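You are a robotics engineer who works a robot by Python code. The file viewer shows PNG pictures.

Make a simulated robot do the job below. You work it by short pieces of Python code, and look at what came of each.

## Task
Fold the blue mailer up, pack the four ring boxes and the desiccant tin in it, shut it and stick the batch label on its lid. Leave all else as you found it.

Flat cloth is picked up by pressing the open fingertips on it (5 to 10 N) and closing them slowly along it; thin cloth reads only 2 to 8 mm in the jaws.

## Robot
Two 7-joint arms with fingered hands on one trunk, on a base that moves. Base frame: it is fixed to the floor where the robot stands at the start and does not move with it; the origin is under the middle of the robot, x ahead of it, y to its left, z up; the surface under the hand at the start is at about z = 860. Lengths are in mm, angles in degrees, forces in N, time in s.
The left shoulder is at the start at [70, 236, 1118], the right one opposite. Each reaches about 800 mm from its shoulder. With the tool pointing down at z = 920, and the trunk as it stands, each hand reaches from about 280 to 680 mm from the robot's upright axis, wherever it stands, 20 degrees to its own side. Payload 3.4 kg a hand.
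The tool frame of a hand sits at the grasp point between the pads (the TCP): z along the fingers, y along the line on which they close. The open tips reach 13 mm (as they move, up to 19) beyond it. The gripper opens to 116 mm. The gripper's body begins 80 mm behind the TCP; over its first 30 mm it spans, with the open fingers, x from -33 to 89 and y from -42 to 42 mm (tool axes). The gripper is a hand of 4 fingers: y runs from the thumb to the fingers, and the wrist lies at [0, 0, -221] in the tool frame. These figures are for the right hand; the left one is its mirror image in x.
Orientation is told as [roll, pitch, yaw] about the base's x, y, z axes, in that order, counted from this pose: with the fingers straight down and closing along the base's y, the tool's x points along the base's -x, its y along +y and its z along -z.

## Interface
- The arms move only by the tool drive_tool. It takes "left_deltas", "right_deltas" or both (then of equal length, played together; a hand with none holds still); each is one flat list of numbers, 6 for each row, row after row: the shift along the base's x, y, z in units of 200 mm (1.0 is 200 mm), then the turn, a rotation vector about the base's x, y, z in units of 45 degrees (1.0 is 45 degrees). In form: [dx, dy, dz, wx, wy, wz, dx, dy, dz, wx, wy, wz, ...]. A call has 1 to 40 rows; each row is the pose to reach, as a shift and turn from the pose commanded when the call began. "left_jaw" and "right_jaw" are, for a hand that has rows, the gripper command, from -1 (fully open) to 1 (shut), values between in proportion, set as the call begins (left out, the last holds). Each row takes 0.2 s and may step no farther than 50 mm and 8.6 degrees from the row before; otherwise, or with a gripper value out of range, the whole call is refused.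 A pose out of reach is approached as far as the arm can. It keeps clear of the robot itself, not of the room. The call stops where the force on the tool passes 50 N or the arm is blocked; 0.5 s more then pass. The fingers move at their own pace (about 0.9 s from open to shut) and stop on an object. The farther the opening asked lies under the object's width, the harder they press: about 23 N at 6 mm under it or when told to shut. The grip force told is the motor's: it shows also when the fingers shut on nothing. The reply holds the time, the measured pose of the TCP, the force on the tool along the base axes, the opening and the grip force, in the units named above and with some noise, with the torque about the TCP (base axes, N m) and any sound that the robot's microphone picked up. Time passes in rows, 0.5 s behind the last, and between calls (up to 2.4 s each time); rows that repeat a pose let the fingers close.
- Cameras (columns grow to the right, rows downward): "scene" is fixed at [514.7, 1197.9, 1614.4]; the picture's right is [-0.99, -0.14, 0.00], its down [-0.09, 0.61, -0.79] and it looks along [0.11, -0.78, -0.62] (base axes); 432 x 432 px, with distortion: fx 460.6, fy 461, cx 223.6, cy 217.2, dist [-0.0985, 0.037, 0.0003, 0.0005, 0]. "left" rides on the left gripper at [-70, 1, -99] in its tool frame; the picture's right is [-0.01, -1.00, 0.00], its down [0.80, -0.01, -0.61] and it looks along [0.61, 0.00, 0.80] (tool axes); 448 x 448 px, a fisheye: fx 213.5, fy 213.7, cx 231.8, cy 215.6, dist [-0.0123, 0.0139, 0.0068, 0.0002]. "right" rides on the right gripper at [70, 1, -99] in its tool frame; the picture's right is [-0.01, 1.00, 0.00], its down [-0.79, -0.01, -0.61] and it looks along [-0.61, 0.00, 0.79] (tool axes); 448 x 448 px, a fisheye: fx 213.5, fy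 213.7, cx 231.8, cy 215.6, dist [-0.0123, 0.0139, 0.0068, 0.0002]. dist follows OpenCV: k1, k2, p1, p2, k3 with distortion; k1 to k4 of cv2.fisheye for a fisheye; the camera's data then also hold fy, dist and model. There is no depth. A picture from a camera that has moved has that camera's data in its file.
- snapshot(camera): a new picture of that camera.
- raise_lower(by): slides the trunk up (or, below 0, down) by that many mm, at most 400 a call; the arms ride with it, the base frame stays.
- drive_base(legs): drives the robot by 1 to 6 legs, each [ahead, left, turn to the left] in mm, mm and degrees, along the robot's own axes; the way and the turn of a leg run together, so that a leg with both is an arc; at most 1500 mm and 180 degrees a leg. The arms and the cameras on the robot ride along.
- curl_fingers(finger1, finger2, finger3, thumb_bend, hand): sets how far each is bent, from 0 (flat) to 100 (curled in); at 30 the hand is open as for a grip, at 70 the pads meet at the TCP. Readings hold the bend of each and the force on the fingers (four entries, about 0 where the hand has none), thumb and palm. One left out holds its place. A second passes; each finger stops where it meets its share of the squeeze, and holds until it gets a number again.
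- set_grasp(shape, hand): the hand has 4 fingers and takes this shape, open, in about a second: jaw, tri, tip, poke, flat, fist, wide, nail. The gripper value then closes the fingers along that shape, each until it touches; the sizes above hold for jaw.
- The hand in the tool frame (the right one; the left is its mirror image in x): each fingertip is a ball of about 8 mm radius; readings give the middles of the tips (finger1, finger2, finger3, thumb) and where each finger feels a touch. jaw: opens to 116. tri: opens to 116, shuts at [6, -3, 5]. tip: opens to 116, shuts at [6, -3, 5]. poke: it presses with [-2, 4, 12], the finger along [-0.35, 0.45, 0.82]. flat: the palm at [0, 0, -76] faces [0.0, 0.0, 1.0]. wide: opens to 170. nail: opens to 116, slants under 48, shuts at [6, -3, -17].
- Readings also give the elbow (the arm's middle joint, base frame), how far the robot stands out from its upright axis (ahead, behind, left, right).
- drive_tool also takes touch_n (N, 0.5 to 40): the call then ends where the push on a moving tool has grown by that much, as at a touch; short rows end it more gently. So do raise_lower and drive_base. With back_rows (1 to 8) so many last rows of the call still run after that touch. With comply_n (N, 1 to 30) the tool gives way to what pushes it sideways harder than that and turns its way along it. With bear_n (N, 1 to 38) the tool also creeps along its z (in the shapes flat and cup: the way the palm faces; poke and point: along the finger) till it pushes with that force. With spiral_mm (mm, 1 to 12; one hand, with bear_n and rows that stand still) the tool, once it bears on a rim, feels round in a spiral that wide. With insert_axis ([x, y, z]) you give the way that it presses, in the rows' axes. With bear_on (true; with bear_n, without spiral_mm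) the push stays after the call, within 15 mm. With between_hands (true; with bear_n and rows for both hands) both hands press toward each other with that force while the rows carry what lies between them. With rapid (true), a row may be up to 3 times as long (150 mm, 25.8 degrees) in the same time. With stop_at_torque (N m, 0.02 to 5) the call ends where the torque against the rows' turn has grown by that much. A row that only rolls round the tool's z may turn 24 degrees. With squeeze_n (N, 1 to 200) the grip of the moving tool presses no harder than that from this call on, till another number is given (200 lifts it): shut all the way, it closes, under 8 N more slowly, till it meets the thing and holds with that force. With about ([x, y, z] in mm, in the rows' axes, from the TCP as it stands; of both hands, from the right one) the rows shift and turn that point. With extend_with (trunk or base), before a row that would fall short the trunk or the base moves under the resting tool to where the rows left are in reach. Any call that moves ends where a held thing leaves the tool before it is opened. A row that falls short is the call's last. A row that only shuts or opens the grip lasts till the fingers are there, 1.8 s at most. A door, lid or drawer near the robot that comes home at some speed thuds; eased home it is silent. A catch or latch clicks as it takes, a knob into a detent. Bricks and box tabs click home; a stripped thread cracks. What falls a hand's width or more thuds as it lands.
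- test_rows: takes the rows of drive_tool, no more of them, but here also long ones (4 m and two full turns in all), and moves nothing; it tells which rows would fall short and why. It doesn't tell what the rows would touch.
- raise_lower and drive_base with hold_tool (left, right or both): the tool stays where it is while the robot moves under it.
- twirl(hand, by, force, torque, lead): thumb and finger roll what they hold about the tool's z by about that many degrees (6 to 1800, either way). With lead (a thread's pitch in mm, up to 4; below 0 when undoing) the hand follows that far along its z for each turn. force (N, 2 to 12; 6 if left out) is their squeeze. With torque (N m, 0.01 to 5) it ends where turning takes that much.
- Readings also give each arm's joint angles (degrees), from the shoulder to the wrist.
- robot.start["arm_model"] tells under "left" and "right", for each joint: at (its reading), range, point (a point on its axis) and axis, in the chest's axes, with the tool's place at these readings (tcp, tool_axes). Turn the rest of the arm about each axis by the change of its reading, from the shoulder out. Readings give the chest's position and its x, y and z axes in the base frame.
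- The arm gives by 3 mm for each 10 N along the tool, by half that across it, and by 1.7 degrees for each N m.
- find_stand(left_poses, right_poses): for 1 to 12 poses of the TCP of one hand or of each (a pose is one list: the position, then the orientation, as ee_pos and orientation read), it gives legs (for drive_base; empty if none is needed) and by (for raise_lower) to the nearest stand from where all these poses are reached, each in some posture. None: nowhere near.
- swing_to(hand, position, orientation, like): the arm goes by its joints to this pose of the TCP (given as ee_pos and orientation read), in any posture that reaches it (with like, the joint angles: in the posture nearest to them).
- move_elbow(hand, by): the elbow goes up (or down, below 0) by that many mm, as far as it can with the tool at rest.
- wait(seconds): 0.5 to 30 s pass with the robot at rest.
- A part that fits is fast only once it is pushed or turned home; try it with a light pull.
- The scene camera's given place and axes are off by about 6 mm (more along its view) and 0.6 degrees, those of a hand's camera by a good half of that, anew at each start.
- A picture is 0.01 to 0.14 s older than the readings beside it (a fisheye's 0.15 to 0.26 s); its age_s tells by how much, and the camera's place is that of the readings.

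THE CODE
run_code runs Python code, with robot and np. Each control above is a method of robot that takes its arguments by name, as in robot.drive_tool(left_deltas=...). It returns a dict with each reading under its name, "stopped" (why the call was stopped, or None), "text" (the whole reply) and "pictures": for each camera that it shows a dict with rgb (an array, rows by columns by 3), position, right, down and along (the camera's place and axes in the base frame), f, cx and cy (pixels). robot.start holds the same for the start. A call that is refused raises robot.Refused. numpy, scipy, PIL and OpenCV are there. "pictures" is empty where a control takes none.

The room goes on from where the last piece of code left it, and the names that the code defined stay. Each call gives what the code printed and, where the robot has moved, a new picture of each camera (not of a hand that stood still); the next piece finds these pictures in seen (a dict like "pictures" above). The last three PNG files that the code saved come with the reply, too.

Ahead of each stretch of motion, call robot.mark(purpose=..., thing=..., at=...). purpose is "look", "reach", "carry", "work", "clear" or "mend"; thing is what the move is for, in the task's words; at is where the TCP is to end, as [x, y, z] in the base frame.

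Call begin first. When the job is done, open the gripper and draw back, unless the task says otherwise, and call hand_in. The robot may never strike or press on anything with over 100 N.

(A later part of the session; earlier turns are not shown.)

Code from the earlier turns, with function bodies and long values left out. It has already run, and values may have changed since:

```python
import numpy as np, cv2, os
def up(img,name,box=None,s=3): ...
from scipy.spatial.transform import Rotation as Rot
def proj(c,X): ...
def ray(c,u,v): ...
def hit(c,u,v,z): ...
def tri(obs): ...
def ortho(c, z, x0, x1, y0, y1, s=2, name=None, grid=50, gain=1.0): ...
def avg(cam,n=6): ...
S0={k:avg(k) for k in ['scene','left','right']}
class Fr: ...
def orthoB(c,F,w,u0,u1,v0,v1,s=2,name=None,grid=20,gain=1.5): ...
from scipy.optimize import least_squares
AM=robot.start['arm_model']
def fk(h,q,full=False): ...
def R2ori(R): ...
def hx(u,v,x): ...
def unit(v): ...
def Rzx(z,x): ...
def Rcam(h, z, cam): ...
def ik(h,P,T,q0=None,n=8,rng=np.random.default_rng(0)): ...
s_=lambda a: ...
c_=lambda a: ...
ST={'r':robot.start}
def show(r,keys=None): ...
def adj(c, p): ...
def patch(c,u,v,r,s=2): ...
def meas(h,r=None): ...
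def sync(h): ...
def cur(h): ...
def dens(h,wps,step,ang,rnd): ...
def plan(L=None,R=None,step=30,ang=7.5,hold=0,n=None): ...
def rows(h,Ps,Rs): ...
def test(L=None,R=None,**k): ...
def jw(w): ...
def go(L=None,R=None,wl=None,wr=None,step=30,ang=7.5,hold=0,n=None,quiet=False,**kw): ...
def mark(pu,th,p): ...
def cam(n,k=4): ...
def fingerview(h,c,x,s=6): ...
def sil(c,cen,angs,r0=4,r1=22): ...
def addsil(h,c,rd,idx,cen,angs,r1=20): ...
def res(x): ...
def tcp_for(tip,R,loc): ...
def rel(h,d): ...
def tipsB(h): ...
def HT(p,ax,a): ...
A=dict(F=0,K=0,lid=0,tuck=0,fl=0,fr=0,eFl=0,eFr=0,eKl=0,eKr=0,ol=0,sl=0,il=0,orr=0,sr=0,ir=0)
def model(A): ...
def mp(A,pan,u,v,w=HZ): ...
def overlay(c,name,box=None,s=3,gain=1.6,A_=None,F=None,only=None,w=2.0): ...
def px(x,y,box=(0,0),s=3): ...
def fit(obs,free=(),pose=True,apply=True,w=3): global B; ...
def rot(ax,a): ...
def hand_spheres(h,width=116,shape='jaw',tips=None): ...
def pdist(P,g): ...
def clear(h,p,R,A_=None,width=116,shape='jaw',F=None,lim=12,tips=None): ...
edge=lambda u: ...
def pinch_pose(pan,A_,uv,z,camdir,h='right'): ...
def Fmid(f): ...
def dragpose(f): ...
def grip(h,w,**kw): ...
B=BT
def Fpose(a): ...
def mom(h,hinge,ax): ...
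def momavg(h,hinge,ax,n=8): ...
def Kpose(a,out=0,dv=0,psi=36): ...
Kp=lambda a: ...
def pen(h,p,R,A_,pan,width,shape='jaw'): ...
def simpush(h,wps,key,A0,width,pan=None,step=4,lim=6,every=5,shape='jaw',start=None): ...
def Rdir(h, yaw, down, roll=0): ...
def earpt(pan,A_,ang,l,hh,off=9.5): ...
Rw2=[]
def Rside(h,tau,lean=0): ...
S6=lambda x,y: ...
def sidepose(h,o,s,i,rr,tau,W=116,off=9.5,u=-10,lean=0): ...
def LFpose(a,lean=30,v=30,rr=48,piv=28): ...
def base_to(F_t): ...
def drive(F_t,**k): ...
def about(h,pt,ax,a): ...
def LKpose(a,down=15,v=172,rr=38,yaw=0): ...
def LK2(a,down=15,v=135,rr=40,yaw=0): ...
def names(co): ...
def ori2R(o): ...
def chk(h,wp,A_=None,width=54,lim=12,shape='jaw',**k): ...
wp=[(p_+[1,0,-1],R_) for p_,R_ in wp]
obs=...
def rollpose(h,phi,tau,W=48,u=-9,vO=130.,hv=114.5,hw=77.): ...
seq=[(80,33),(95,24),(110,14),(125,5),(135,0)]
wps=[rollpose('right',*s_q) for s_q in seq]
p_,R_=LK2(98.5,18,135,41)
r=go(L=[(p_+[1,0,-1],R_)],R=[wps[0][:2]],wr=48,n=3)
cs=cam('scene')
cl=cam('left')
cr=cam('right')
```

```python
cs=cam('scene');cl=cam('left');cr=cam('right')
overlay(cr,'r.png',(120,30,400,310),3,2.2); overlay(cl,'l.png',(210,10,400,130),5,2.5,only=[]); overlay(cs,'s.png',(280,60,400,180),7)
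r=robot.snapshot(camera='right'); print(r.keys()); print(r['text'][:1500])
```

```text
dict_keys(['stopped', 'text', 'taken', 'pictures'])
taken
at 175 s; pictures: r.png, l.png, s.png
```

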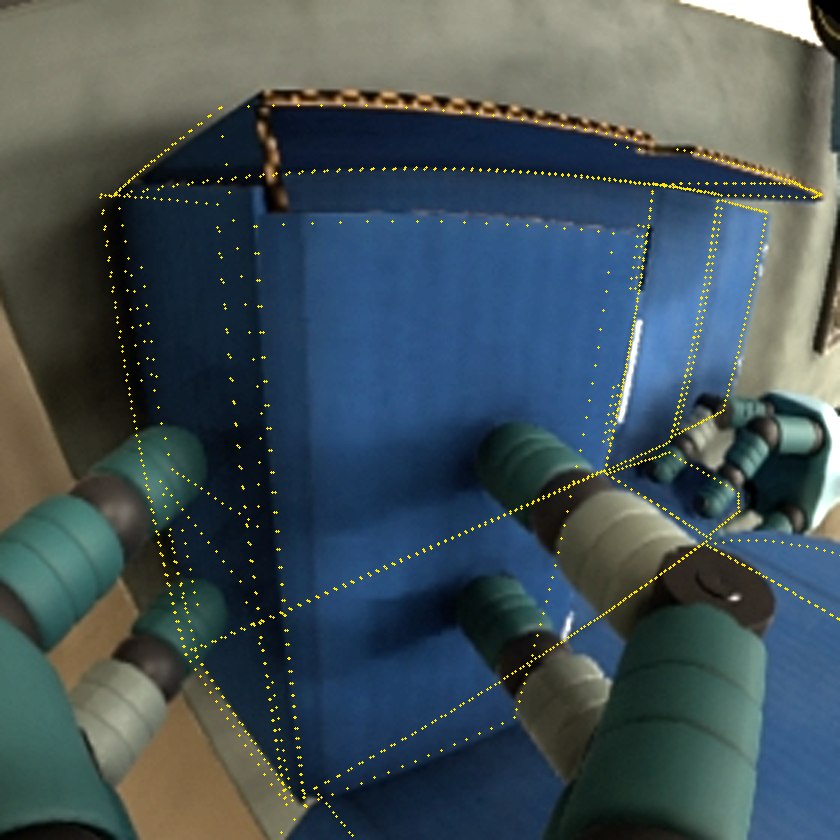

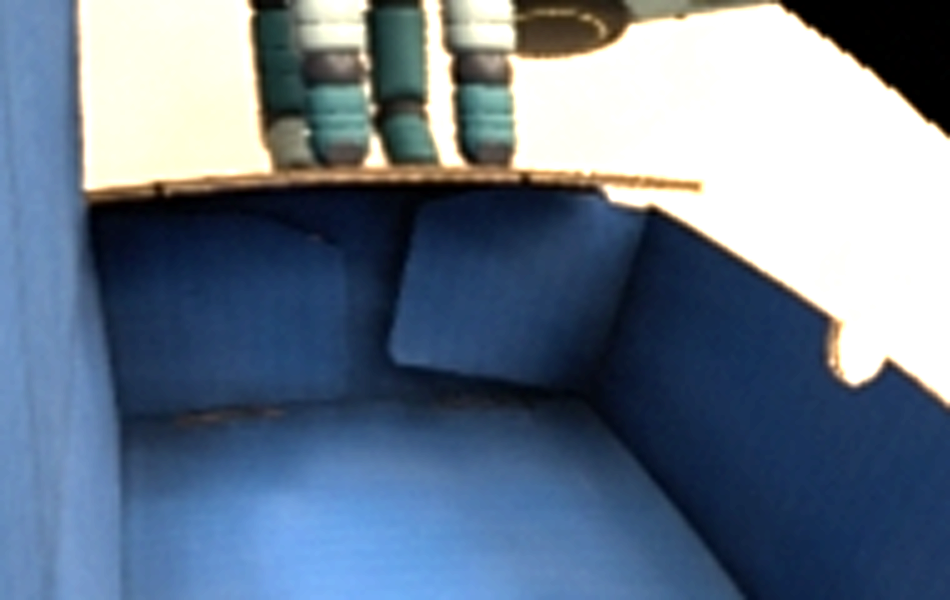

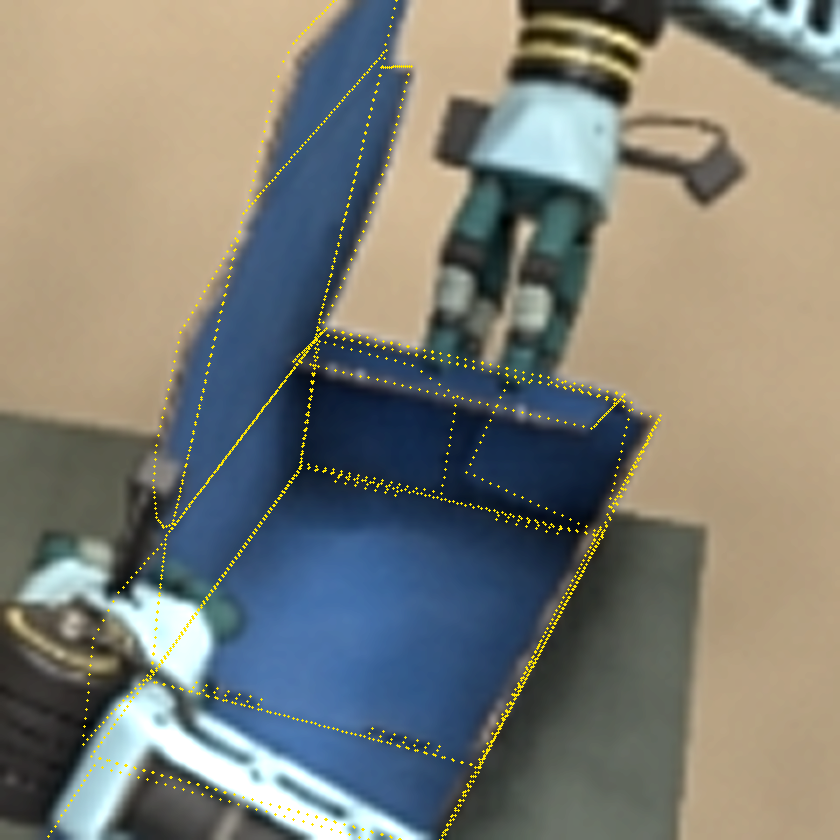

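```python
b1=(120,30); b2=(210,10)
obs=[(cr,'orr',(-78,-194,0),px(250,188,b1,3)),(cr,'F',(-150.5,-116,1.5),px(263,97,b1,3)),(cr,'F',(-150.5,-11,1.5),px(648,137,b1,3)),(cr,'eFl',(-81,191,1.5),px(822,198,b1,3)),
(cr,'ir',(-72,-272,0),px(648,230,b1,3)),(cr,'ir',(-74.5,-200.5,0),px(303,213,b1,3)),(cr,'il',(-72,272,3),px(768,212,b1,3)),(cr,'orr',(78,-194,0),px(300,797,b1,3)),(cr,'orr',(-78,-120.5,0),px(122,190,b1,3)),
(cl,'ir',(-72,-272,1.5),px(702,186,b2,5)),(cl,'F',(-150.5,-116,3),px(650,207,b2,5)),(cl,'F',(-77.5,-116,3),px(590,397,b2,5)),(cl,'K',(77.5,-116,3),px(120,418,b2,5)),(cl,'eFr',(-81,-191,3),px(390,362,b2,5))]
fit(obs,('F','orr','sr','ir','eFr'),pose=True,apply=True)
overlay(cr,'r.png',(120,30,400,310),3,2.2); overlay(cl,'l.png',None,2)
print(tipsB('right'))
```

```text
fit [-0.9  5.  -0.3] {'F': np.float64(77.9), 'orr': np.float64(91.6), 'sr': np.float64(32.9), 'ir': np.float64(43.9), 'eFr': np.float64(92.5)} res [  0.1   1.    0.3  -0.1  -0.2   0.4 -32.2  -1.    0.    0.8  -0.3   0.1
   0.8   0.7  -0.1  -0.7  -2.6  -1.    1.9   0.3   1.    0.4   0.1   2.9
   1.6   3.3  -0.4   0.3]
[[ -27.5  -83.4   95.2]
 [  10.5  -82.5   95.8]
 [  11.1 -132.9   62.7]
 [ -27.4 -134.8   62.1]]
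at 175 s; pictures: r.png, l.png
```

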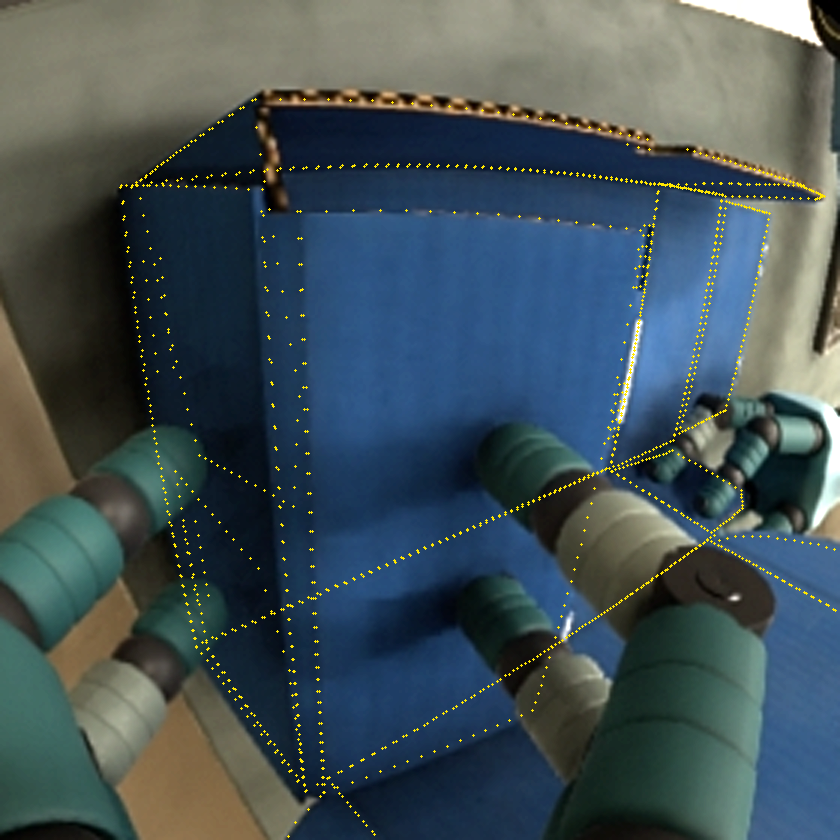

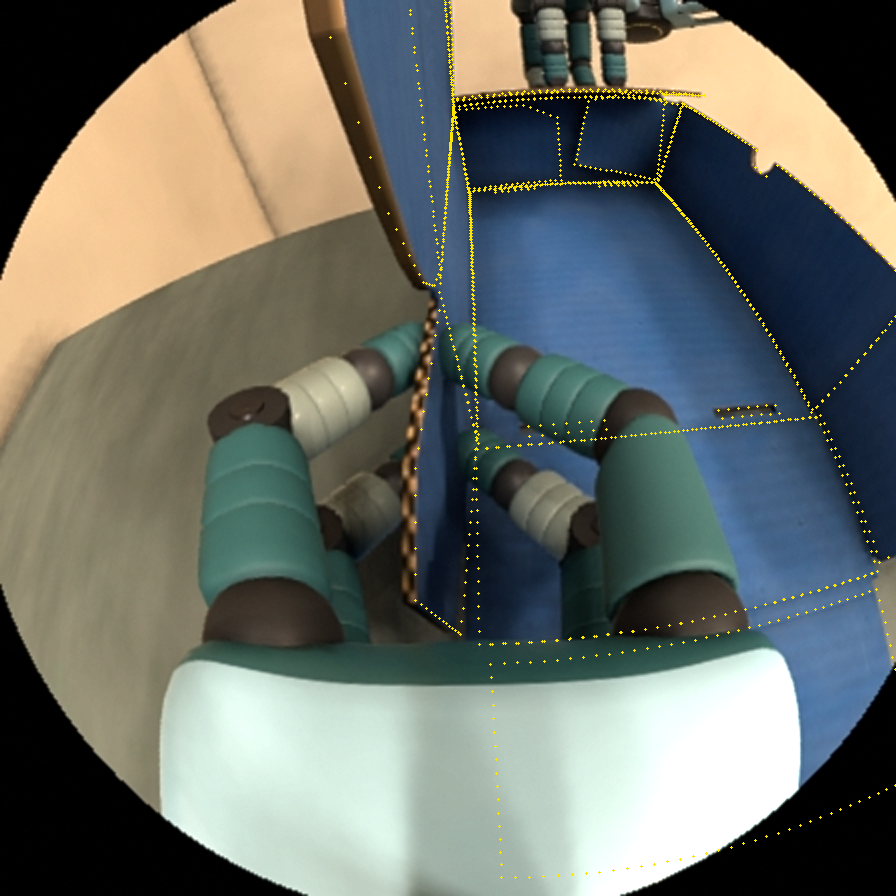

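```python
seq=[(95,24),(110,14),(125,5),(137,0)]
wps=[rollpose('right',*s_q,W=46.5,vO=129.5) for s_q in seq]
for w_ in wps: print(w_[0].round(1),round(w_[2]))
r=go(R=[w_[:2] for w_ in wps],step=8,ang=5,hold=1)
time_=None
cs=cam('scene');cl=cam('left');cr=cam('right')
A.update(sr=55,ir=82)
overlay(cr,'r.png',None,2,2.2); overlay(cl,'l.png',(210,10,400,130),5,2.5,only=[]); overlay(cs,'s.png',(280,60,400,180),7)
print(tipsB('right'))
```

```text
[  -9.  -103.    74.7] 41
[  -9.  -100.4   67.8] 45
[ -9.  -98.8  57.8] 51
[ -9.  -98.2  45. ] 59
  off right 4.2 0.7
t 177.1 stopped: None
L box [ 71.  134.   42.4] z [ 0.06 -0.95 -0.31] x [ 0.14  0.31 -0.94] F [4.7 0.9 2.1] T [0.   0.21 0.08] w 3.2 g 23.1 ff [17.6, 20.5, 22.8, 0.0, 10.4, 0.0] q [34, 32, -12, 76, -74, 91, -172]
R box [ -8.4 -96.3  58.5] z [ 0.01  0.04 -1.  ] x [-1.   -0.   -0.01] F [-1.7  1.5 33. ] T [1.1  0.04 0.03] w 50.2 g 4.6 ff [15.2, 13.9, 0.7, 0.0, 1.1, 0.1] q [82, 29, -73, 103, 87, -102, -15]
  >> left_touch: [[-18.4, 10.0, 2.9], [18.4, 6.2, 2.7], [18.6, 3.2, 3.1], [-18.2, 6.7, 0.9]]
  >> right_touch: [[19.1, 32.8, 10.2], [-17.8, 33.2, 9.6], [-19.1, -25.7, 5.4], [18.6, -26.0, 5.2]]
[[ -28.2  -63.    56.4]
 [  10.7  -63.1   55.8]
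 [   9.6 -128.9   52.8]
 [ -26.6 -129.2   52.4]]
at 177 s; pictures: scene, right, r.png, l.png, s.png
```

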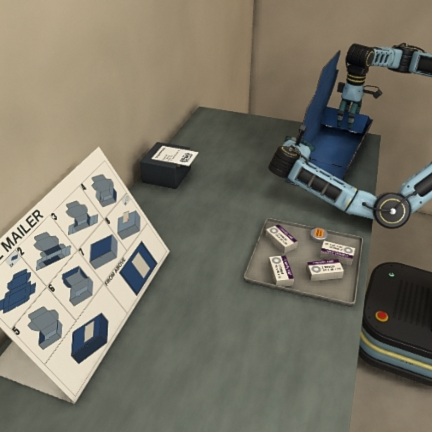

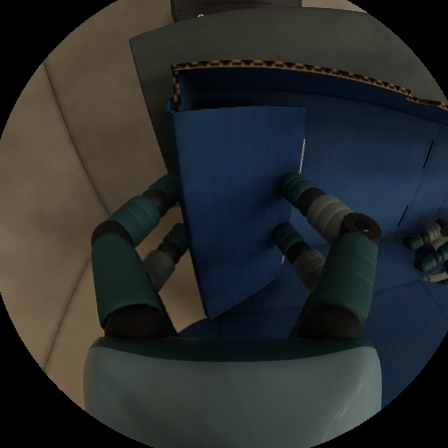

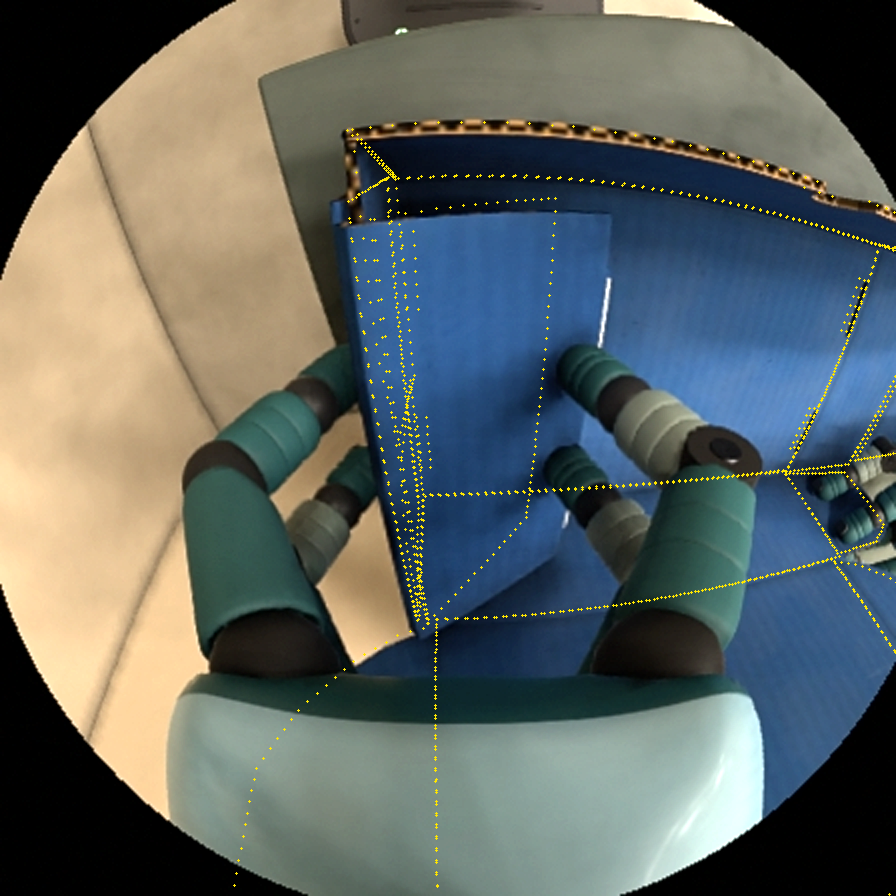

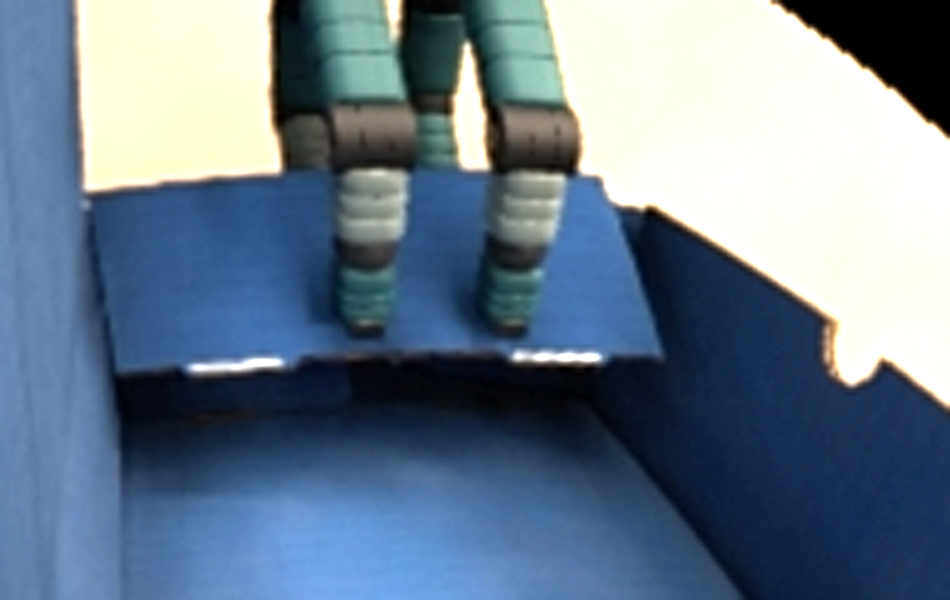

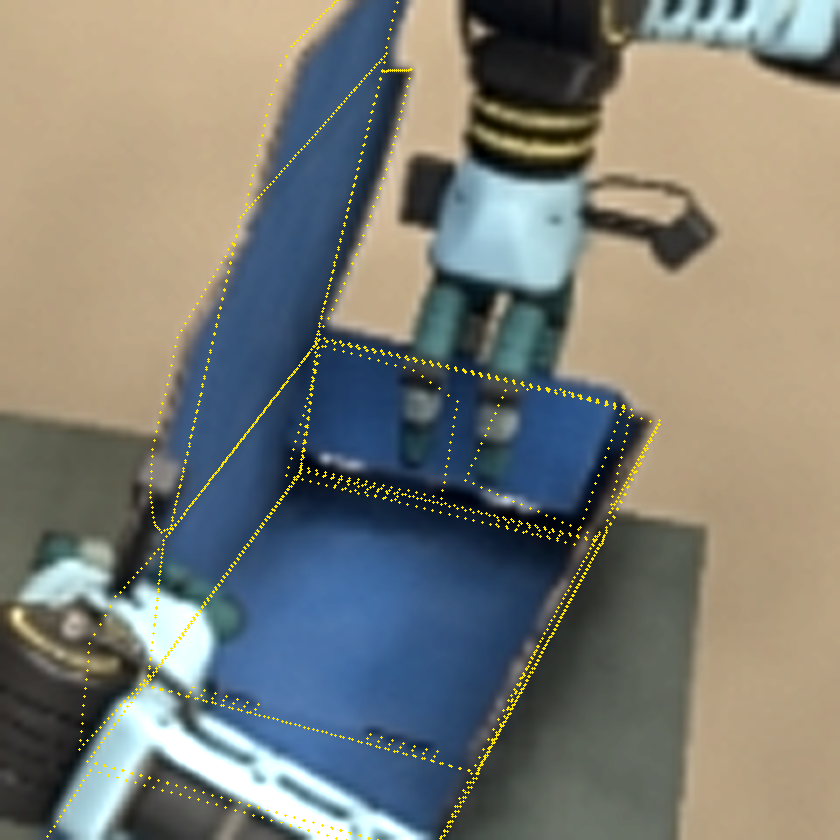

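```python
p_,R_,_=rollpose('right',118,8,W=46.5,vO=129.5,hw=80,hv=116)
print(p_)
mark('mend','mailer right inner wall',p_)
r=go(R=[(p_,R_)],step=10,ang=5,hold=1)
cs=cam('scene');cl=cam('left');cr=cam('right')
A.update(sr=15,ir=100)
overlay(cr,'r.png',(120,30,400,330),3,2.2); overlay(cl,'l.png',(210,10,400,130),5,2.5,only=[]); overlay(cs,'s.png',(280,60,400,180),7)
print(tipsB('right'))
```

```text
[ -9.         -99.24998836  65.63124425]
  off right 4.8 0.7
t 178.4 stopped: None
L box [ 70.9 134.7  43.7] z [ 0.05 -0.95 -0.31] x [ 0.14  0.31 -0.94] F [ 0.7 -0.4 -0.3] T [0.01 0.18 0.02] w 3.2 g 23.0 ff [15.6, 19.9, 23.3, 0.0, 11.8, 0.0] q [34, 32, -12, 77, -74, 91, -172]
R box [  -9.8 -101.6   61.6] z [-0.01  0.14 -0.99] x [-1.   -0.    0.01] F [0.6 0.5 0.7] T [ 0.04  0.01 -0.03] w 47.3 g 0.7 ff [1.3, 1.1, 0.5, 0.1, 0.2, 0.0] q [80, 33, -70, 106, 89, -99, -17]
  >> left_touch: [[-18.6, 10.1, 2.3], [17.9, 6.3, 2.5], [18.2, 2.8, 3.3], [-18.4, 7.5, 1.6]]
  >> right_touch: [[18.6, 27.6, 10.5], [-19.0, 28.9, 10.0], [-18.9, -22.3, 4.8], [18.5, -23.2, 4.7]]
[[ -29.4  -68.4   60.9]
 [   9.3  -68.3   61.8]
 [   9.6 -131.1   52.4]
 [ -28.9 -131.9   54.4]]
at 178 s; hardest press of base, trunk or arm so far: 31 N; pictures: scene, right, r.png, l.png, s.png
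```

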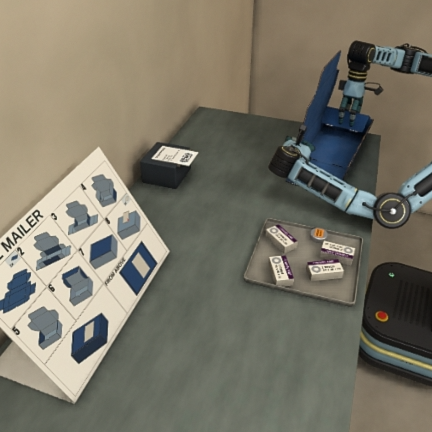

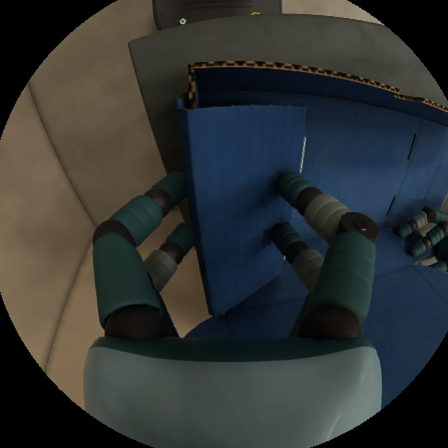

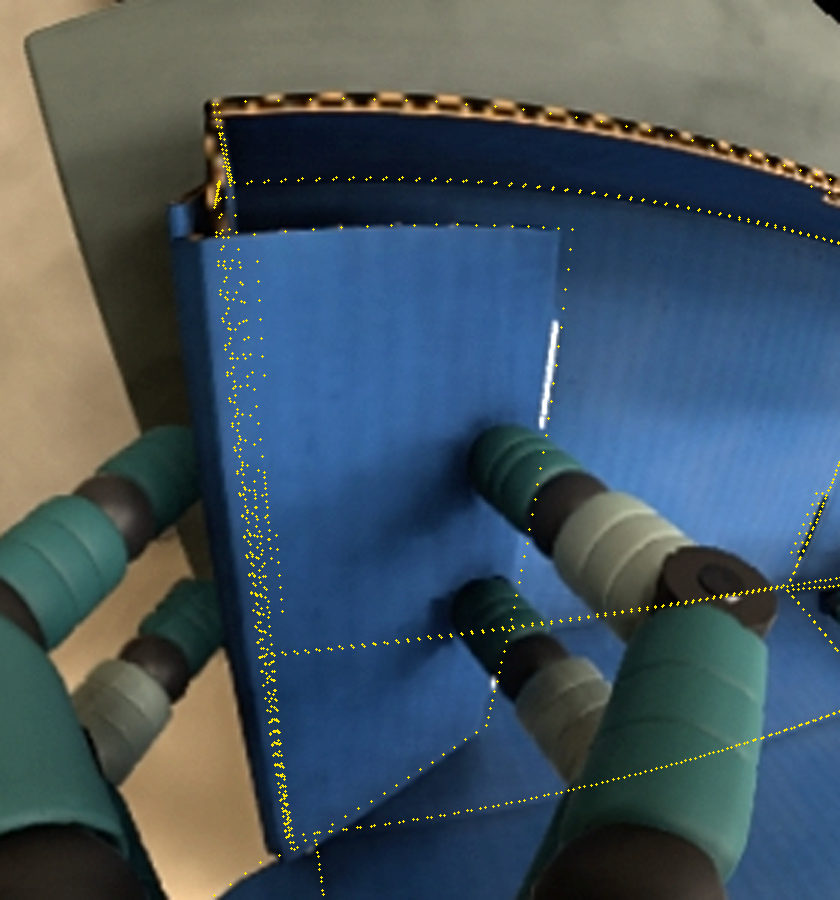

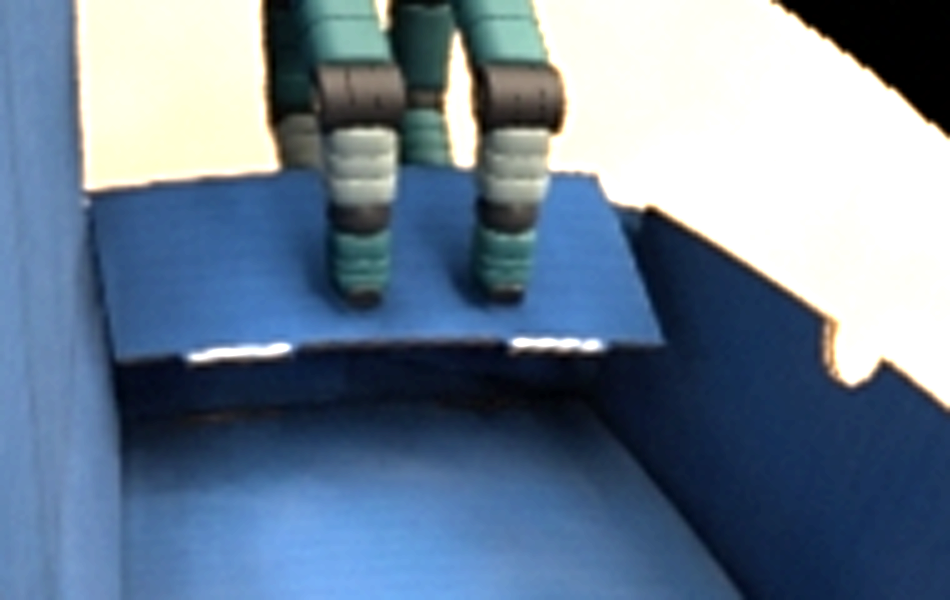

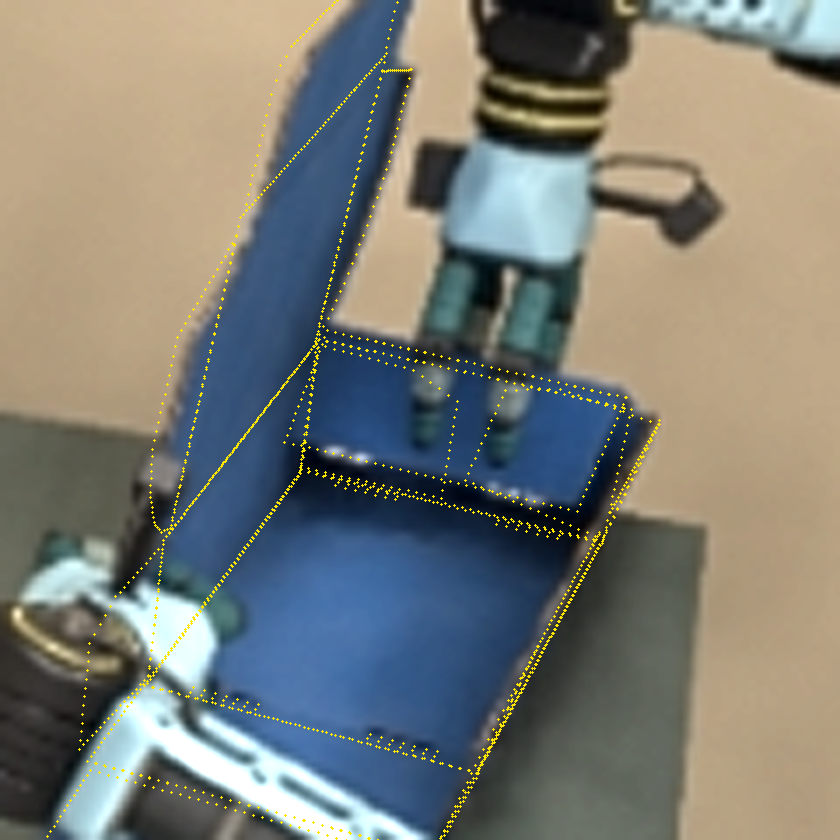

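```python
r=ST['r']
print(r['text'][:2500])
for k,v in list(globals().items()):
    try:
        if isinstance(v,list) and len(v)>=3 and isinstance(v[-1],tuple) and np.shape(v[-1][0])==(3,) : print(k,len(v),[np.round(x[0]).tolist() for x in v][:9])
    except Exception as e: pass
```

```text
clock: 178.4
left_ee_pos: [430.0, -60.1, 903.7]
left_orientation: [25.4, -70.0, -133.0]
left_contact_force: [0.5, -0.6, -0.3]
left_torque: [0.07, 0.17, 0.02]
left_width: 3.2
left_grasp_force: 23.0
left_shape: jaw
left_bend: [66.0, 69.0, 73.0, 75.0]
left_finger forces: [15.6, 19.9, 23.3, 0.0, 11.8, 0.0]
left_fingertips: [[-18.6, 14.6, 2.1], [18.9, 11.5, 2.5], [18.6, -1.7, 3.2], [-18.4, 2.5, -0.4]]
left_touch: [[-18.6, 10.1, 2.3], [17.9, 6.3, 2.5], [18.2, 2.8, 3.3], [-18.4, 7.5, 1.6]]
left_joint angles: [34.3, 31.7, -12.5, 76.6, -73.6, 91.3, -172.1]
left_elbow: [203.9, 230.7, 907.7]
right_ee_pos: [275.9, -256.6, 921.6]
right_orientation: [7.8, 0.6, -19.1]
right_contact_force: [0.7, 0.3, 0.7]
right_torque: [0.04, 0.0, -0.03]
right_width: 47.3
right_grasp_force: 0.7
right_shape: jaw
right_bend: [53.0, 53.0, 54.0, 54.0]
right_finger forces: [1.3, 1.1, 0.5, 0.1, 0.2, 0.0]
right_fingertips: [[19.5, 32.9, 5.4], [-19.2, 33.0, 4.1], [-19.4, -30.5, 4.9], [19.1, -30.9, 3.2]]
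right_touch: [[18.6, 27.6, 10.5], [-19.0, 28.9, 10.0], [-18.9, -22.3, 4.8], [18.5, -23.2, 4.7]]
right_joint angles: [80.4, 33.4, -69.7, 105.7, 89.0, -99.3, -16.6]
right_elbow: [72.4, -501.5, 1056.7]
right joints allow a turn about the tool's z of: [190.0, -150.0]
the left forearm leant on something, up to 31 N
trunk travel left (down, up): [-596.0, 344.0]
robot x, y, heading: [-121.0, -63.6, -16.8]
stands out: [582.0, 263.0, 442.0, 433.0]
chest position: [-121.4, -65.0, 1087.8]
chest axes: [[0.9577, -0.2876, 0.001], [0.2876, 0.9577, 0.0008], [-0.0012, -0.0005, 1.0]]
hardest press of base, trunk or arm so far: 31 N
tips 4 [[456.0, 396.0, 1090.0], [418.0, 396.0, 1090.0], [539.0, -41.0, 1144.0], [501.0, -41.0, 1144.0]]
Lw 3 [[-83.0, 33.0, 48.0], [-81.0, 33.0, 48.0], [-78.0, 33.0, 48.0]]
wp 3 [[86.0, 140.0, 42.0], [82.0, 140.0, 43.0], [79.0, 140.0, 43.0]]
pre 3 [[14.0, -87.0, 75.0], [-22, -170, 82], [-86.0, -218.0, 53.0]]
Rw2 8 [[-86.0, -170.0, 35.0], [-63.0, -169.0, 52.0], [-46.0, -158.0, 65.0], [-33.0, -138.0, 73.0], [-28.0, -114.0, 77.0], [-30.0, -87.0, 76.0], [-38.0, -66.0, 71.0], [-46.0, -56.0, 65.0]]
Rs_ 11 [[-10.0, -264.0, -86.0], [-10.0, -269.0, -55.0], [-10.0, -272.0, -20.0], [-10.0, -266.0, 23.0], [-10.0, -253.0, 55.0], [-10.0, -230.0, 80.0], [-10.0, -203.0, 99.0], [-10.0, -176.0, 107.0], [-10.0, -155.0, 107.0]]
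wps 4 [[-9.0, -103.0, 75.0], [-9.0, -100.0, 68.0], [-9.0, -99.0, 58.0], [-9.0, -98.0, 45.0]]
at 178 s; hardest press of base, trunk or arm so far: 31 N; pictures: none, as the robot has not moved
```

```python
def show(r,keys=None):
    ST['r']=r
    print('t',r.get('clock'),'stopped:',r.get('stopped'))
    for h in ['left','right']:
        if h+'_ee_pos' in r:
            p=np.array(r[h+'_ee_pos']); R=ori2R(r[h+'_orientation'])
            print(h[0].upper(),'box',B.b(p).round(1),'z',(B.R.T@R[:,2]).round(2),'x',(B.R.T@R[:,0]).round(2),'F',(np.array(r[h+'_contact_force'])@B.R).round(1),'T',(np.array(r[h+'_torque'])@B.R).round(2),'w',r[h+'_width'],'g',r[h+'_grasp_force'],'ff',r.get(h+'_finger forces'),'q',np.round(r[h+'_joint angles']).astype(int).tolist(),'elb',B.b(r[h+'_elbow']).round())
    for l in r['text'].split('\n'):
        if any(k in l.lower() for k in ['sound','heard','click','thud','short','touch','microph','leant','bump','struck','slip']): print('  >>',l)
for p_,R_ in Rw2: print(np.round(p_),R_[:,2].round(2),R_[:,0].round(2))
print(np.array(AM['left']['range']))
def arm(h,p,R,q0=None,elb=None):
    # joint solution with a high elbow; returns q, error, elbow (box frame), wrist
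    r=ST['r']; C=np.array(r['chest axes']).T; c0=np.array(r['chest position'])
    P=C.T@(B.w(p)-c0); T_=C.T@(B.R@R); lo,hi=np.array(AM[h]['range']).T
    qs=np.clip(np.array(q0 if q0 is not None else r[h+'_joint angles'],float),lo+1,hi-1)
    def f(q):
        p2,t2,pts=fk(h,q,True); e=(C@pts[3]+c0)[2]-860
        return np.r_[(p2-P),Rot.from_matrix(t2@T_.T).as_rotvec()*200,2*((q-(lo+hi)/2)/(hi-lo)*2)**5,0.02*max(0,(elb or 170)-e)]
    s=least_squares(f,qs,bounds=(lo,hi),max_nfev=60); pts=fk(h,s.x,True)[2]
    return s.x,np.linalg.norm(s.fun[:6]),B.b(C@pts[3]+c0)
q_,e_,el_=arm('left',*cur('left')); print(q_.round(),e_,el_.round(),B.b(ST['r']['left_elbow']))
Ak=dict(A); Ak.update(K=77,eKl=0)
Wd=70
def bpose(th,yaw,down,roll=0,l=54,hh=46,W=70):
    R_=Rdir('left',yaw,down,roll); return tcp_for(earpt('eKl',Ak,th,l,hh),R_,[-19,8+W/2,5]),R_
seqb=[(-4,0,25,-8,50),(20,5,30,-5,52),(45,12,35,0,54),(70,20,40,0,54),(95,32,45,0,54),(120,45,48,0,54),(145,58,50,0,54),(168,68,50,0,54)]
wb=[bpose(*x_) for x_ in seqb]
q_=None
for x_,(p_,R_) in zip(seqb,wb):
    a_=dict(Ak); a_['eKl']=max(x_[0],0)
    q_,e_,el_=arm('left',p_,R_,q_)
    print(x_[0],p_.round(),clear('left',p_,R_,a_,70),q_.round(),round(e_,1),el_.round())
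```

```text
[ -86. -170.   35.] [ 0.    0.95 -0.31] [-0.42  0.28  0.86]
[ -63. -169.   52.] [ 0.    0.93 -0.37] [-0.42  0.34  0.84]
[ -46. -158.   65.] [-0.03  0.89 -0.45] [-0.44  0.4   0.81]
[ -33. -138.   73.] [-0.07  0.84 -0.54] [-0.46  0.45  0.76]
[ -28. -114.   77.] [-0.11  0.78 -0.62] [-0.5   0.49  0.71]
[-30. -87.  76.] [-0.15  0.73 -0.67] [-0.54  0.51  0.67]
[-38. -66.  71.] [-0.19  0.68 -0.71] [-0.58  0.5   0.64]
[-46. -56.  65.] [-0.21  0.66 -0.72] [-0.6   0.49  0.63]
[[ -66.  170.]
 [ -23.  147.]
 [-147.  147.]
 [   2.  144.]
 [-164.  164.]
 [-115.  115.]
 [-172.  172.]]
[  34.   26.   -6.   75.  -80.   96. -172.] 0.31980867159905785 [-234.  311.   41.] [-238.49705949  334.65699339   47.7       ]
-4 [ 61. 182.  23.] [('eKl', 'tip1', 3.5), ('ol', 'tip3', -8.3), ('sl', 'mid3', -8.3), ('il', 'mid3', -7.5), ('table', 'tip3', -8.0)] [  35.   26.    0.   73.  -90.  107. -172.] 9.4 [-233.  314.   44.]
20 [ 37. 182.  31.] [('eKl', 'tip1', 0.0), ('ol', 'tip3', -2.0), ('sl', 'tip3', 1.4), ('il', 'mid3', 4.3), ('table', 'tip3', 1.0)] [  43.   60.  -42.   86.  -54.   76. -172.] 0.1 [-281.  418.  132.]
45 [ 12. 168.  41.] [('eKl', 'tip1', -0.0), ('ol', 'tip3', 11.3)] [  39.   70.  -41.  103.  -57.   64. -155.] 0.0 [-315.  440.  156.]
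70 [ -4. 145.  46.] [('eFl', 'prox3', 3.0), ('eKl', 'tip1', 0.0)] [  35.   74.  -37.  117.  -68.   56. -136.] 0.0 [-331.  447.  167.]
95 [-11. 114.  49.] [('F', 'prox3', -3.7), ('eFl', 'prox3', -4.4), ('eKl', 'tip1', 0.0)] [  51.   75.  -53.  128.  -88.   50. -104.] 0.0 [-322.  448.  185.]
120 [-5. 81. 49.] [('F', 'prox3', 2.7), ('eKl', 'tip1', -0.0)] [  73.   69.  -76.  133. -108.   53.  -70.] 0.0 [-282.  437.  201.]
145 [12. 52. 47.] [('eKl', 'tip1', -0.0)] [  85.   57.  -88.  132. -121.   61.  -42.] 0.0 [-229.  407.  216.]
168 [35. 33. 43.] [('K', 'tip1', 11.0), ('eKl', 'tip1', 0.0)] [  93.   47.  -96.  127. -126.   65.  -25.] 0.0 [-192.  375.  236.]
at 178 s; hardest press of base, trunk or arm so far: 31 N; pictures: none, as the robot has not moved
```

```python
def cdist(h,p,R,A_,width,shape='jaw',F=None,sph=None):
    S,N=sph or hand_spheres(h,width,shape); X=S[:,:3]@R.T+p; T,G=model(A_); out={}
    for k,g in G.items():
        if k.startswith('slot'): continue
        out[k]=pdist((X-T[k][:3,3])@T[k][:3,:3],g)-S[:,3]
    out['table']=X[:,2]-S[:,3]
    return out,N
def armres(h,p,R,q,elb=150):
    r=ST['r']; C=np.array(r['chest axes']).T; c0=np.array(r['chest position'])
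    P=C.T@(B.w(p)-c0); T_=C.T@(B.R@R); p2,t2,pts=fk(h,q,True); e=(C@pts[3]+c0)[2]-860
    lo,hi=np.array(AM[h]['range']).T
    return np.r_[(p2-P),Rot.from_matrix(t2@T_.T).as_rotvec()*200,0.6*np.maximum(0,15-np.minimum(q-lo,hi-q)),0.1*max(0,elb-e)]
def sweepopt(h,pan,A_,ths,loc,W,x0,q0,prev=None,ls=None,hh=44,lim=10,wsm=0.08,verbose=True):
    sph=hand_spheres(h,W); N=sph[1]; out=[]; x=np.array(x0,float); q=np.array(q0,float)
    idx={(19,1):0,(-19,1):1,(-19,-1):2,(19,-1):3}[(loc[0],int(np.sign(loc[1])))]
    other=np.array([not n.endswith(str(idx)) or n.startswith('prox') for n in N])
    for j,th in enumerate(ths):
        a_=dict(A_); a_[pan]=max(th,0)
        def pose(x):
            R_=Rdir(h,*x[:3]); return tcp_for(earpt(pan,A_,th,x[3],x[4]),R_,loc),R_
        xp=x.copy()
        def f(z):
            p_,R_=pose(z[:5]); d,_=cdist(h,p_,R_,a_,W,sph=sph)
            res=[np.maximum(0,lim-v).max() for k,v in d.items() if k!=pan]
            res+= [np.maximum(0,3-d[pan][other]).max(),np.maximum(0,-d[pan]).max()]
            return np.r_[res,armres(h,p_,R_,z[5:]),wsm*(z[:3]-xp[:3]),0.3*(z[3]-55),0.2*(z[4]-hh)]
        s=least_squares(f,np.r_[x,q],max_nfev=25,diff_step=1e-3); x=s.x[:5]; q=s.x[5:]
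        p_,R_=pose(x); out.append((p_,R_))
        if verbose: print(th,x.round(),p_.round(),clear(h,p_,R_,a_,W,lim=9),q.round(),round(s.cost,1))
    return out
for Wd in (30,50):
    print(Wd); wb=sweepopt('left','eKl',Ak,(-4,20,45,70,95,120,145,168),[-19,8+Wd/2,5],Wd,[10,30,0,54,46],[55,50,-55,70,-45,80,-155])
```

```text
30
-4 [10. 43.  5. 55. 48.] [ 74. 182.  37.] [('eKl', 'tip0', 3.7)] [  66.   60.  -64.   84.  -59.   71. -152.] 1.0
20 [10. 45.  6. 55. 45.] [ 51. 183.  39.] [('eKl', 'tip1', 0.0)] [  65.   64.  -63.   92.  -62.   71. -147.] 0.0
45 [10. 45.  6. 55. 44.] [ 29. 174.  43.] [('eKl', 'tip1', 0.0)] [  64.   68.  -63.   99.  -61.   69. -144.] 0.0
70 [10. 45.  6. 55. 44.] [ 13. 156.  47.] [('eKl', 'tip1', 0.0)] [  64.   69.  -63.  105.  -62.   66. -141.] 0.0
95 [10. 45.  6. 55. 44.] [  6. 133.  49.] [('eKl', 'tip1', 0.0)] [  64.   69.  -64.  108.  -65.   64. -136.] 0.0
120 [10. 45.  6. 55. 44.] [  9. 109.  48.] [('eKl', 'tip1', 0.0)] [  65.   65.  -65.  109.  -67.   63. -132.] 0.0
145 [10. 45.  6. 55. 44.] [22. 89. 45.] [('eKl', 'tip1', -0.0)] [  66.   60.  -66.  107.  -70.   62. -130.] 0.0
168 [32. 43. 10. 55. 44.] [38. 63. 42.] [('eKl', 'tip1', 0.0)] [ 69.  62. -73. 118. -93.  46. -89.] 1.6
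50
-4 [ 9. 43.  4. 55. 48.] [ 65. 181.  37.] [('eKl', 'tip1', 3.8)] [  59.   59.  -56.   86.  -63.   74. -152.] 1.0
20 [ 9. 46.  4. 55. 45.] [ 42. 182.  39.] [('eKl', 'tip1', 0.0)] [  54.   62.  -49.   94.  -67.   76. -147.] 0.0
45 [ 9. 46.  4. 55. 44.] [ 20. 173.  43.] [('eKl', 'tip1', 0.0)] [  52.   66.  -48.  101.  -66.   73. -144.] 0.0
70 [ 9. 46.  4. 55. 44.] [  4. 155.  47.] [('eKl', 'tip1', 0.0)] [  51.   68.  -48.  107.  -67.   70. -140.] 0.0
95 [ 9. 46.  4. 55. 44.] [ -3. 132.  49.] [('eKl', 'tip1', -0.0)] [  51.   67.  -49.  110.  -69.   69. -136.] 0.0
120 [ 9. 46.  4. 55. 44.] [  0. 108.  48.] [('eKl', 'tip1', 0.0)] [  53.   63.  -51.  111.  -72.   68. -132.] 0.0
145 [ 9. 46.  4. 55. 44.] [13. 88. 45.] [('eKl', 'tip1', -0.0)] [  55.   58.  -53.  108.  -75.   68. -130.] 0.0
168 [25. 43.  6. 55. 44.] [30. 64. 41.] [('eKl', 'tip1', -0.0)] [  55.   59.  -57.  116.  -88.   54. -106.] 0.8
at 178 s; hardest press of base, trunk or arm so far: 31 N; pictures: none, as the robot has not moved
```

```python
Wd=44
wb=sweepopt('left','eKl',Ak,(-6,20,45,70,95,120,145,160,172),[-19,8+Wd/2,5],Wd,[10,44,4,55,46],[55,50,-55,70,-45,80,-155],verbose=False)
pL,RL=cur('left')
wp=[(pL+[8,18,2],Rdir('left',5,30,8)),wb[0]]
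print([w_[0].round() for w_ in wb]); chk('left',wp,Ak,Wd,lim=6)
mark('mend','left forearm off the table, back left ear',wb[0][0])
r=grip('left',Wd); show(r)
pR,RR=cur('right')
r=go(L=wp,R=[(pR+[0,1.5,-5.5],RR)])
print(r['left_elbow'])
```

```text
[array([ 69., 181.,  36.]), array([ 44., 183.,  40.]), array([ 22., 173.,  45.]), array([  7., 155.,  48.]), array([ -0., 132.,  50.]), array([  3., 108.,  49.]), array([15., 88., 46.]), array([25., 74., 44.]), array([35., 56., 41.])]
0 [ 75. 141.  43.] [ 0.07 -0.93 -0.37] [('eKl', 'tip1', 3.3)]
5 [ 69. 181.  36.] [ 0.11 -0.64 -0.76] [('eKl', 'tip1', 5.7)]
rows 6
t 180.4 stopped: stopped in row 1 (right hand): the held thing left the tool; the commanded pose is now the measured one
L box [ 71.1 135.2  43.5] z [ 0.05 -0.95 -0.31] x [ 0.14  0.31 -0.94] F [ 0.3 -0.4 -0.5] T [-0.01 -0.01  0.01] w 43.8 g 0.0 ff [0.0, 0.1, 0.1, 0.0, 0.0, 0.0] q [34, 32, -12, 76, -74, 91, -172] elb [-239.  333.   52.]
R box [ -11.8 -101.1   63.6] z [-0.01  0.13 -0.99] x [-1.   -0.    0.01] F [0.6 1.4 0.4] T [ 0.05  0.01 -0.02] w 48.0 g 0.1 ff [1.0, 0.7, 0.1, 0.0, 0.1, 0.0] q [80, 33, -70, 106, 89, -100, -17] elb [-121. -400.  197.]
  >> right_touch: [[18.9, 27.7, 9.4], [-18.7, 28.3, 10.1], -, -]
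  >> the left forearm leant on something, up to 25 N
t 182.4 stopped: None
L box [ 68.9 181.6  35.9] z [ 0.11 -0.64 -0.76] x [-0.21  0.73 -0.65] F [-0.3 -0.4 -0.2] T [-0.02 -0.04  0.01] w 43.8 g 0.1 ff [0.0, 0.0, 0.0, 0.0, 0.0, 0.0] q [42, 44, -23, 90, -90, 93, -141] elb [-238.  375.   94.]
R box [ -8.3 -99.3  58.9] z [-0.01  0.13 -0.99] x [-1.   -0.    0.01] F [ 0.1 -0.7  5. ] T [ 0.11 -0.05  0.  ] w 47.4 g 0.0 ff [1.2, 2.7, 0.9, 0.0, 1.4, 0.0] q [80, 33, -70, 106, 89, -99, -16] elb [-121. -400.  196.]
  >> right_touch: [[17.6, 27.7, 9.8], [-19.5, 28.8, 8.6], [-19.3, -25.0, 5.5], [19.5, -26.1, 6.8]]
  >> the left forearm leant on something, up to 25 N
[217.5, 268.8, 953.7]
at 182 s; hardest press of base, trunk or arm so far: 31 N; pictures: scene, right, left
```

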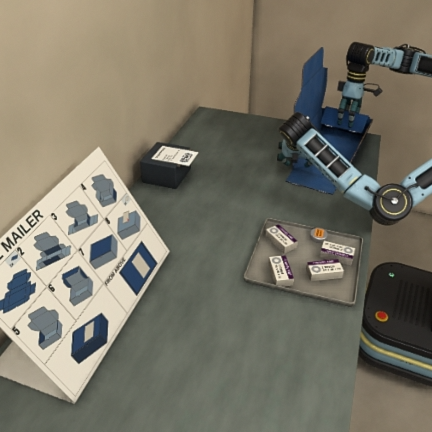

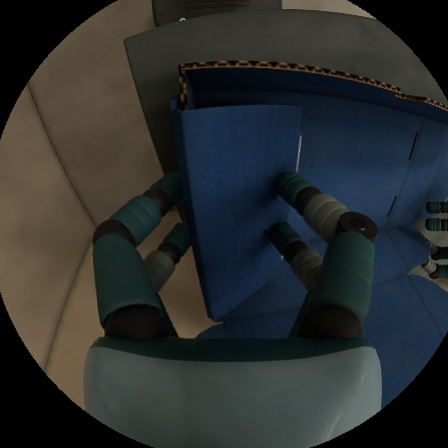

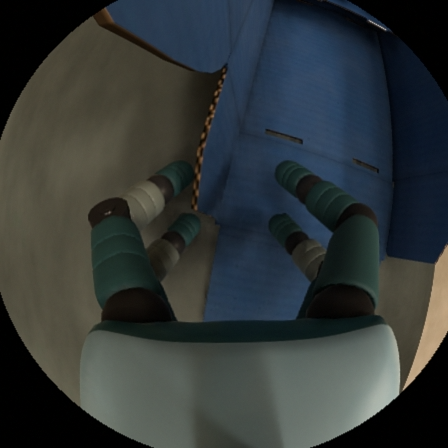

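```python
r=robot.move_elbow(hand='left',by=90); show(r); sync('left')
cs=cam('scene');cl=cam('left');cr=cam('right')
A.update(K=77,eKl=0,orr=88,sr=15,ir=104)
overlay(cl,'l.png',None,2,2); overlay(cs,'s.png',(260,40,400,200),5)
s0=S0['scene']['rgb']; im=np.concatenate([s0[205:315,230:375],cs['rgb'][205:315,230:375].astype(np.uint8)],1); up(im,'t.png',None,4)
```

```text
t 183.8 stopped: None
L box [ 69.4 181.3  35.7] z [ 0.11 -0.64 -0.76] x [-0.21  0.73 -0.65] F [ 0.1  0.3 -0.1] T [-0.02 -0.02 -0.02] w 43.8 g 0.0 ff [0.1, 0.1, 0.0, 0.1, 0.0, 0.1] q [67, 60, -63, 90, -68, 74, -145] elb [-250.  421.  176.]
R box [ -8.1 -99.3  58.5] z [-0.01  0.13 -0.99] x [-1.   -0.    0.01] F [ 0.  -2.5  4.9] T [ 0.07 -0.03  0.03] w 47.9 g 0.0 ff [1.2, 2.1, 0.7, 0.0, 1.6, 0.0] q [80, 34, -70, 106, 88, -99, -16] elb [-120. -404.  195.]
  >> right_touch: [[18.3, 28.4, 9.9], [-18.4, 28.4, 9.7], [-18.8, -24.6, 6.2], [19.3, -25.4, 6.8]]
at 184 s; hardest press of base, trunk or arm so far: 31 N; pictures: scene, l.png, s.png, t.png
```

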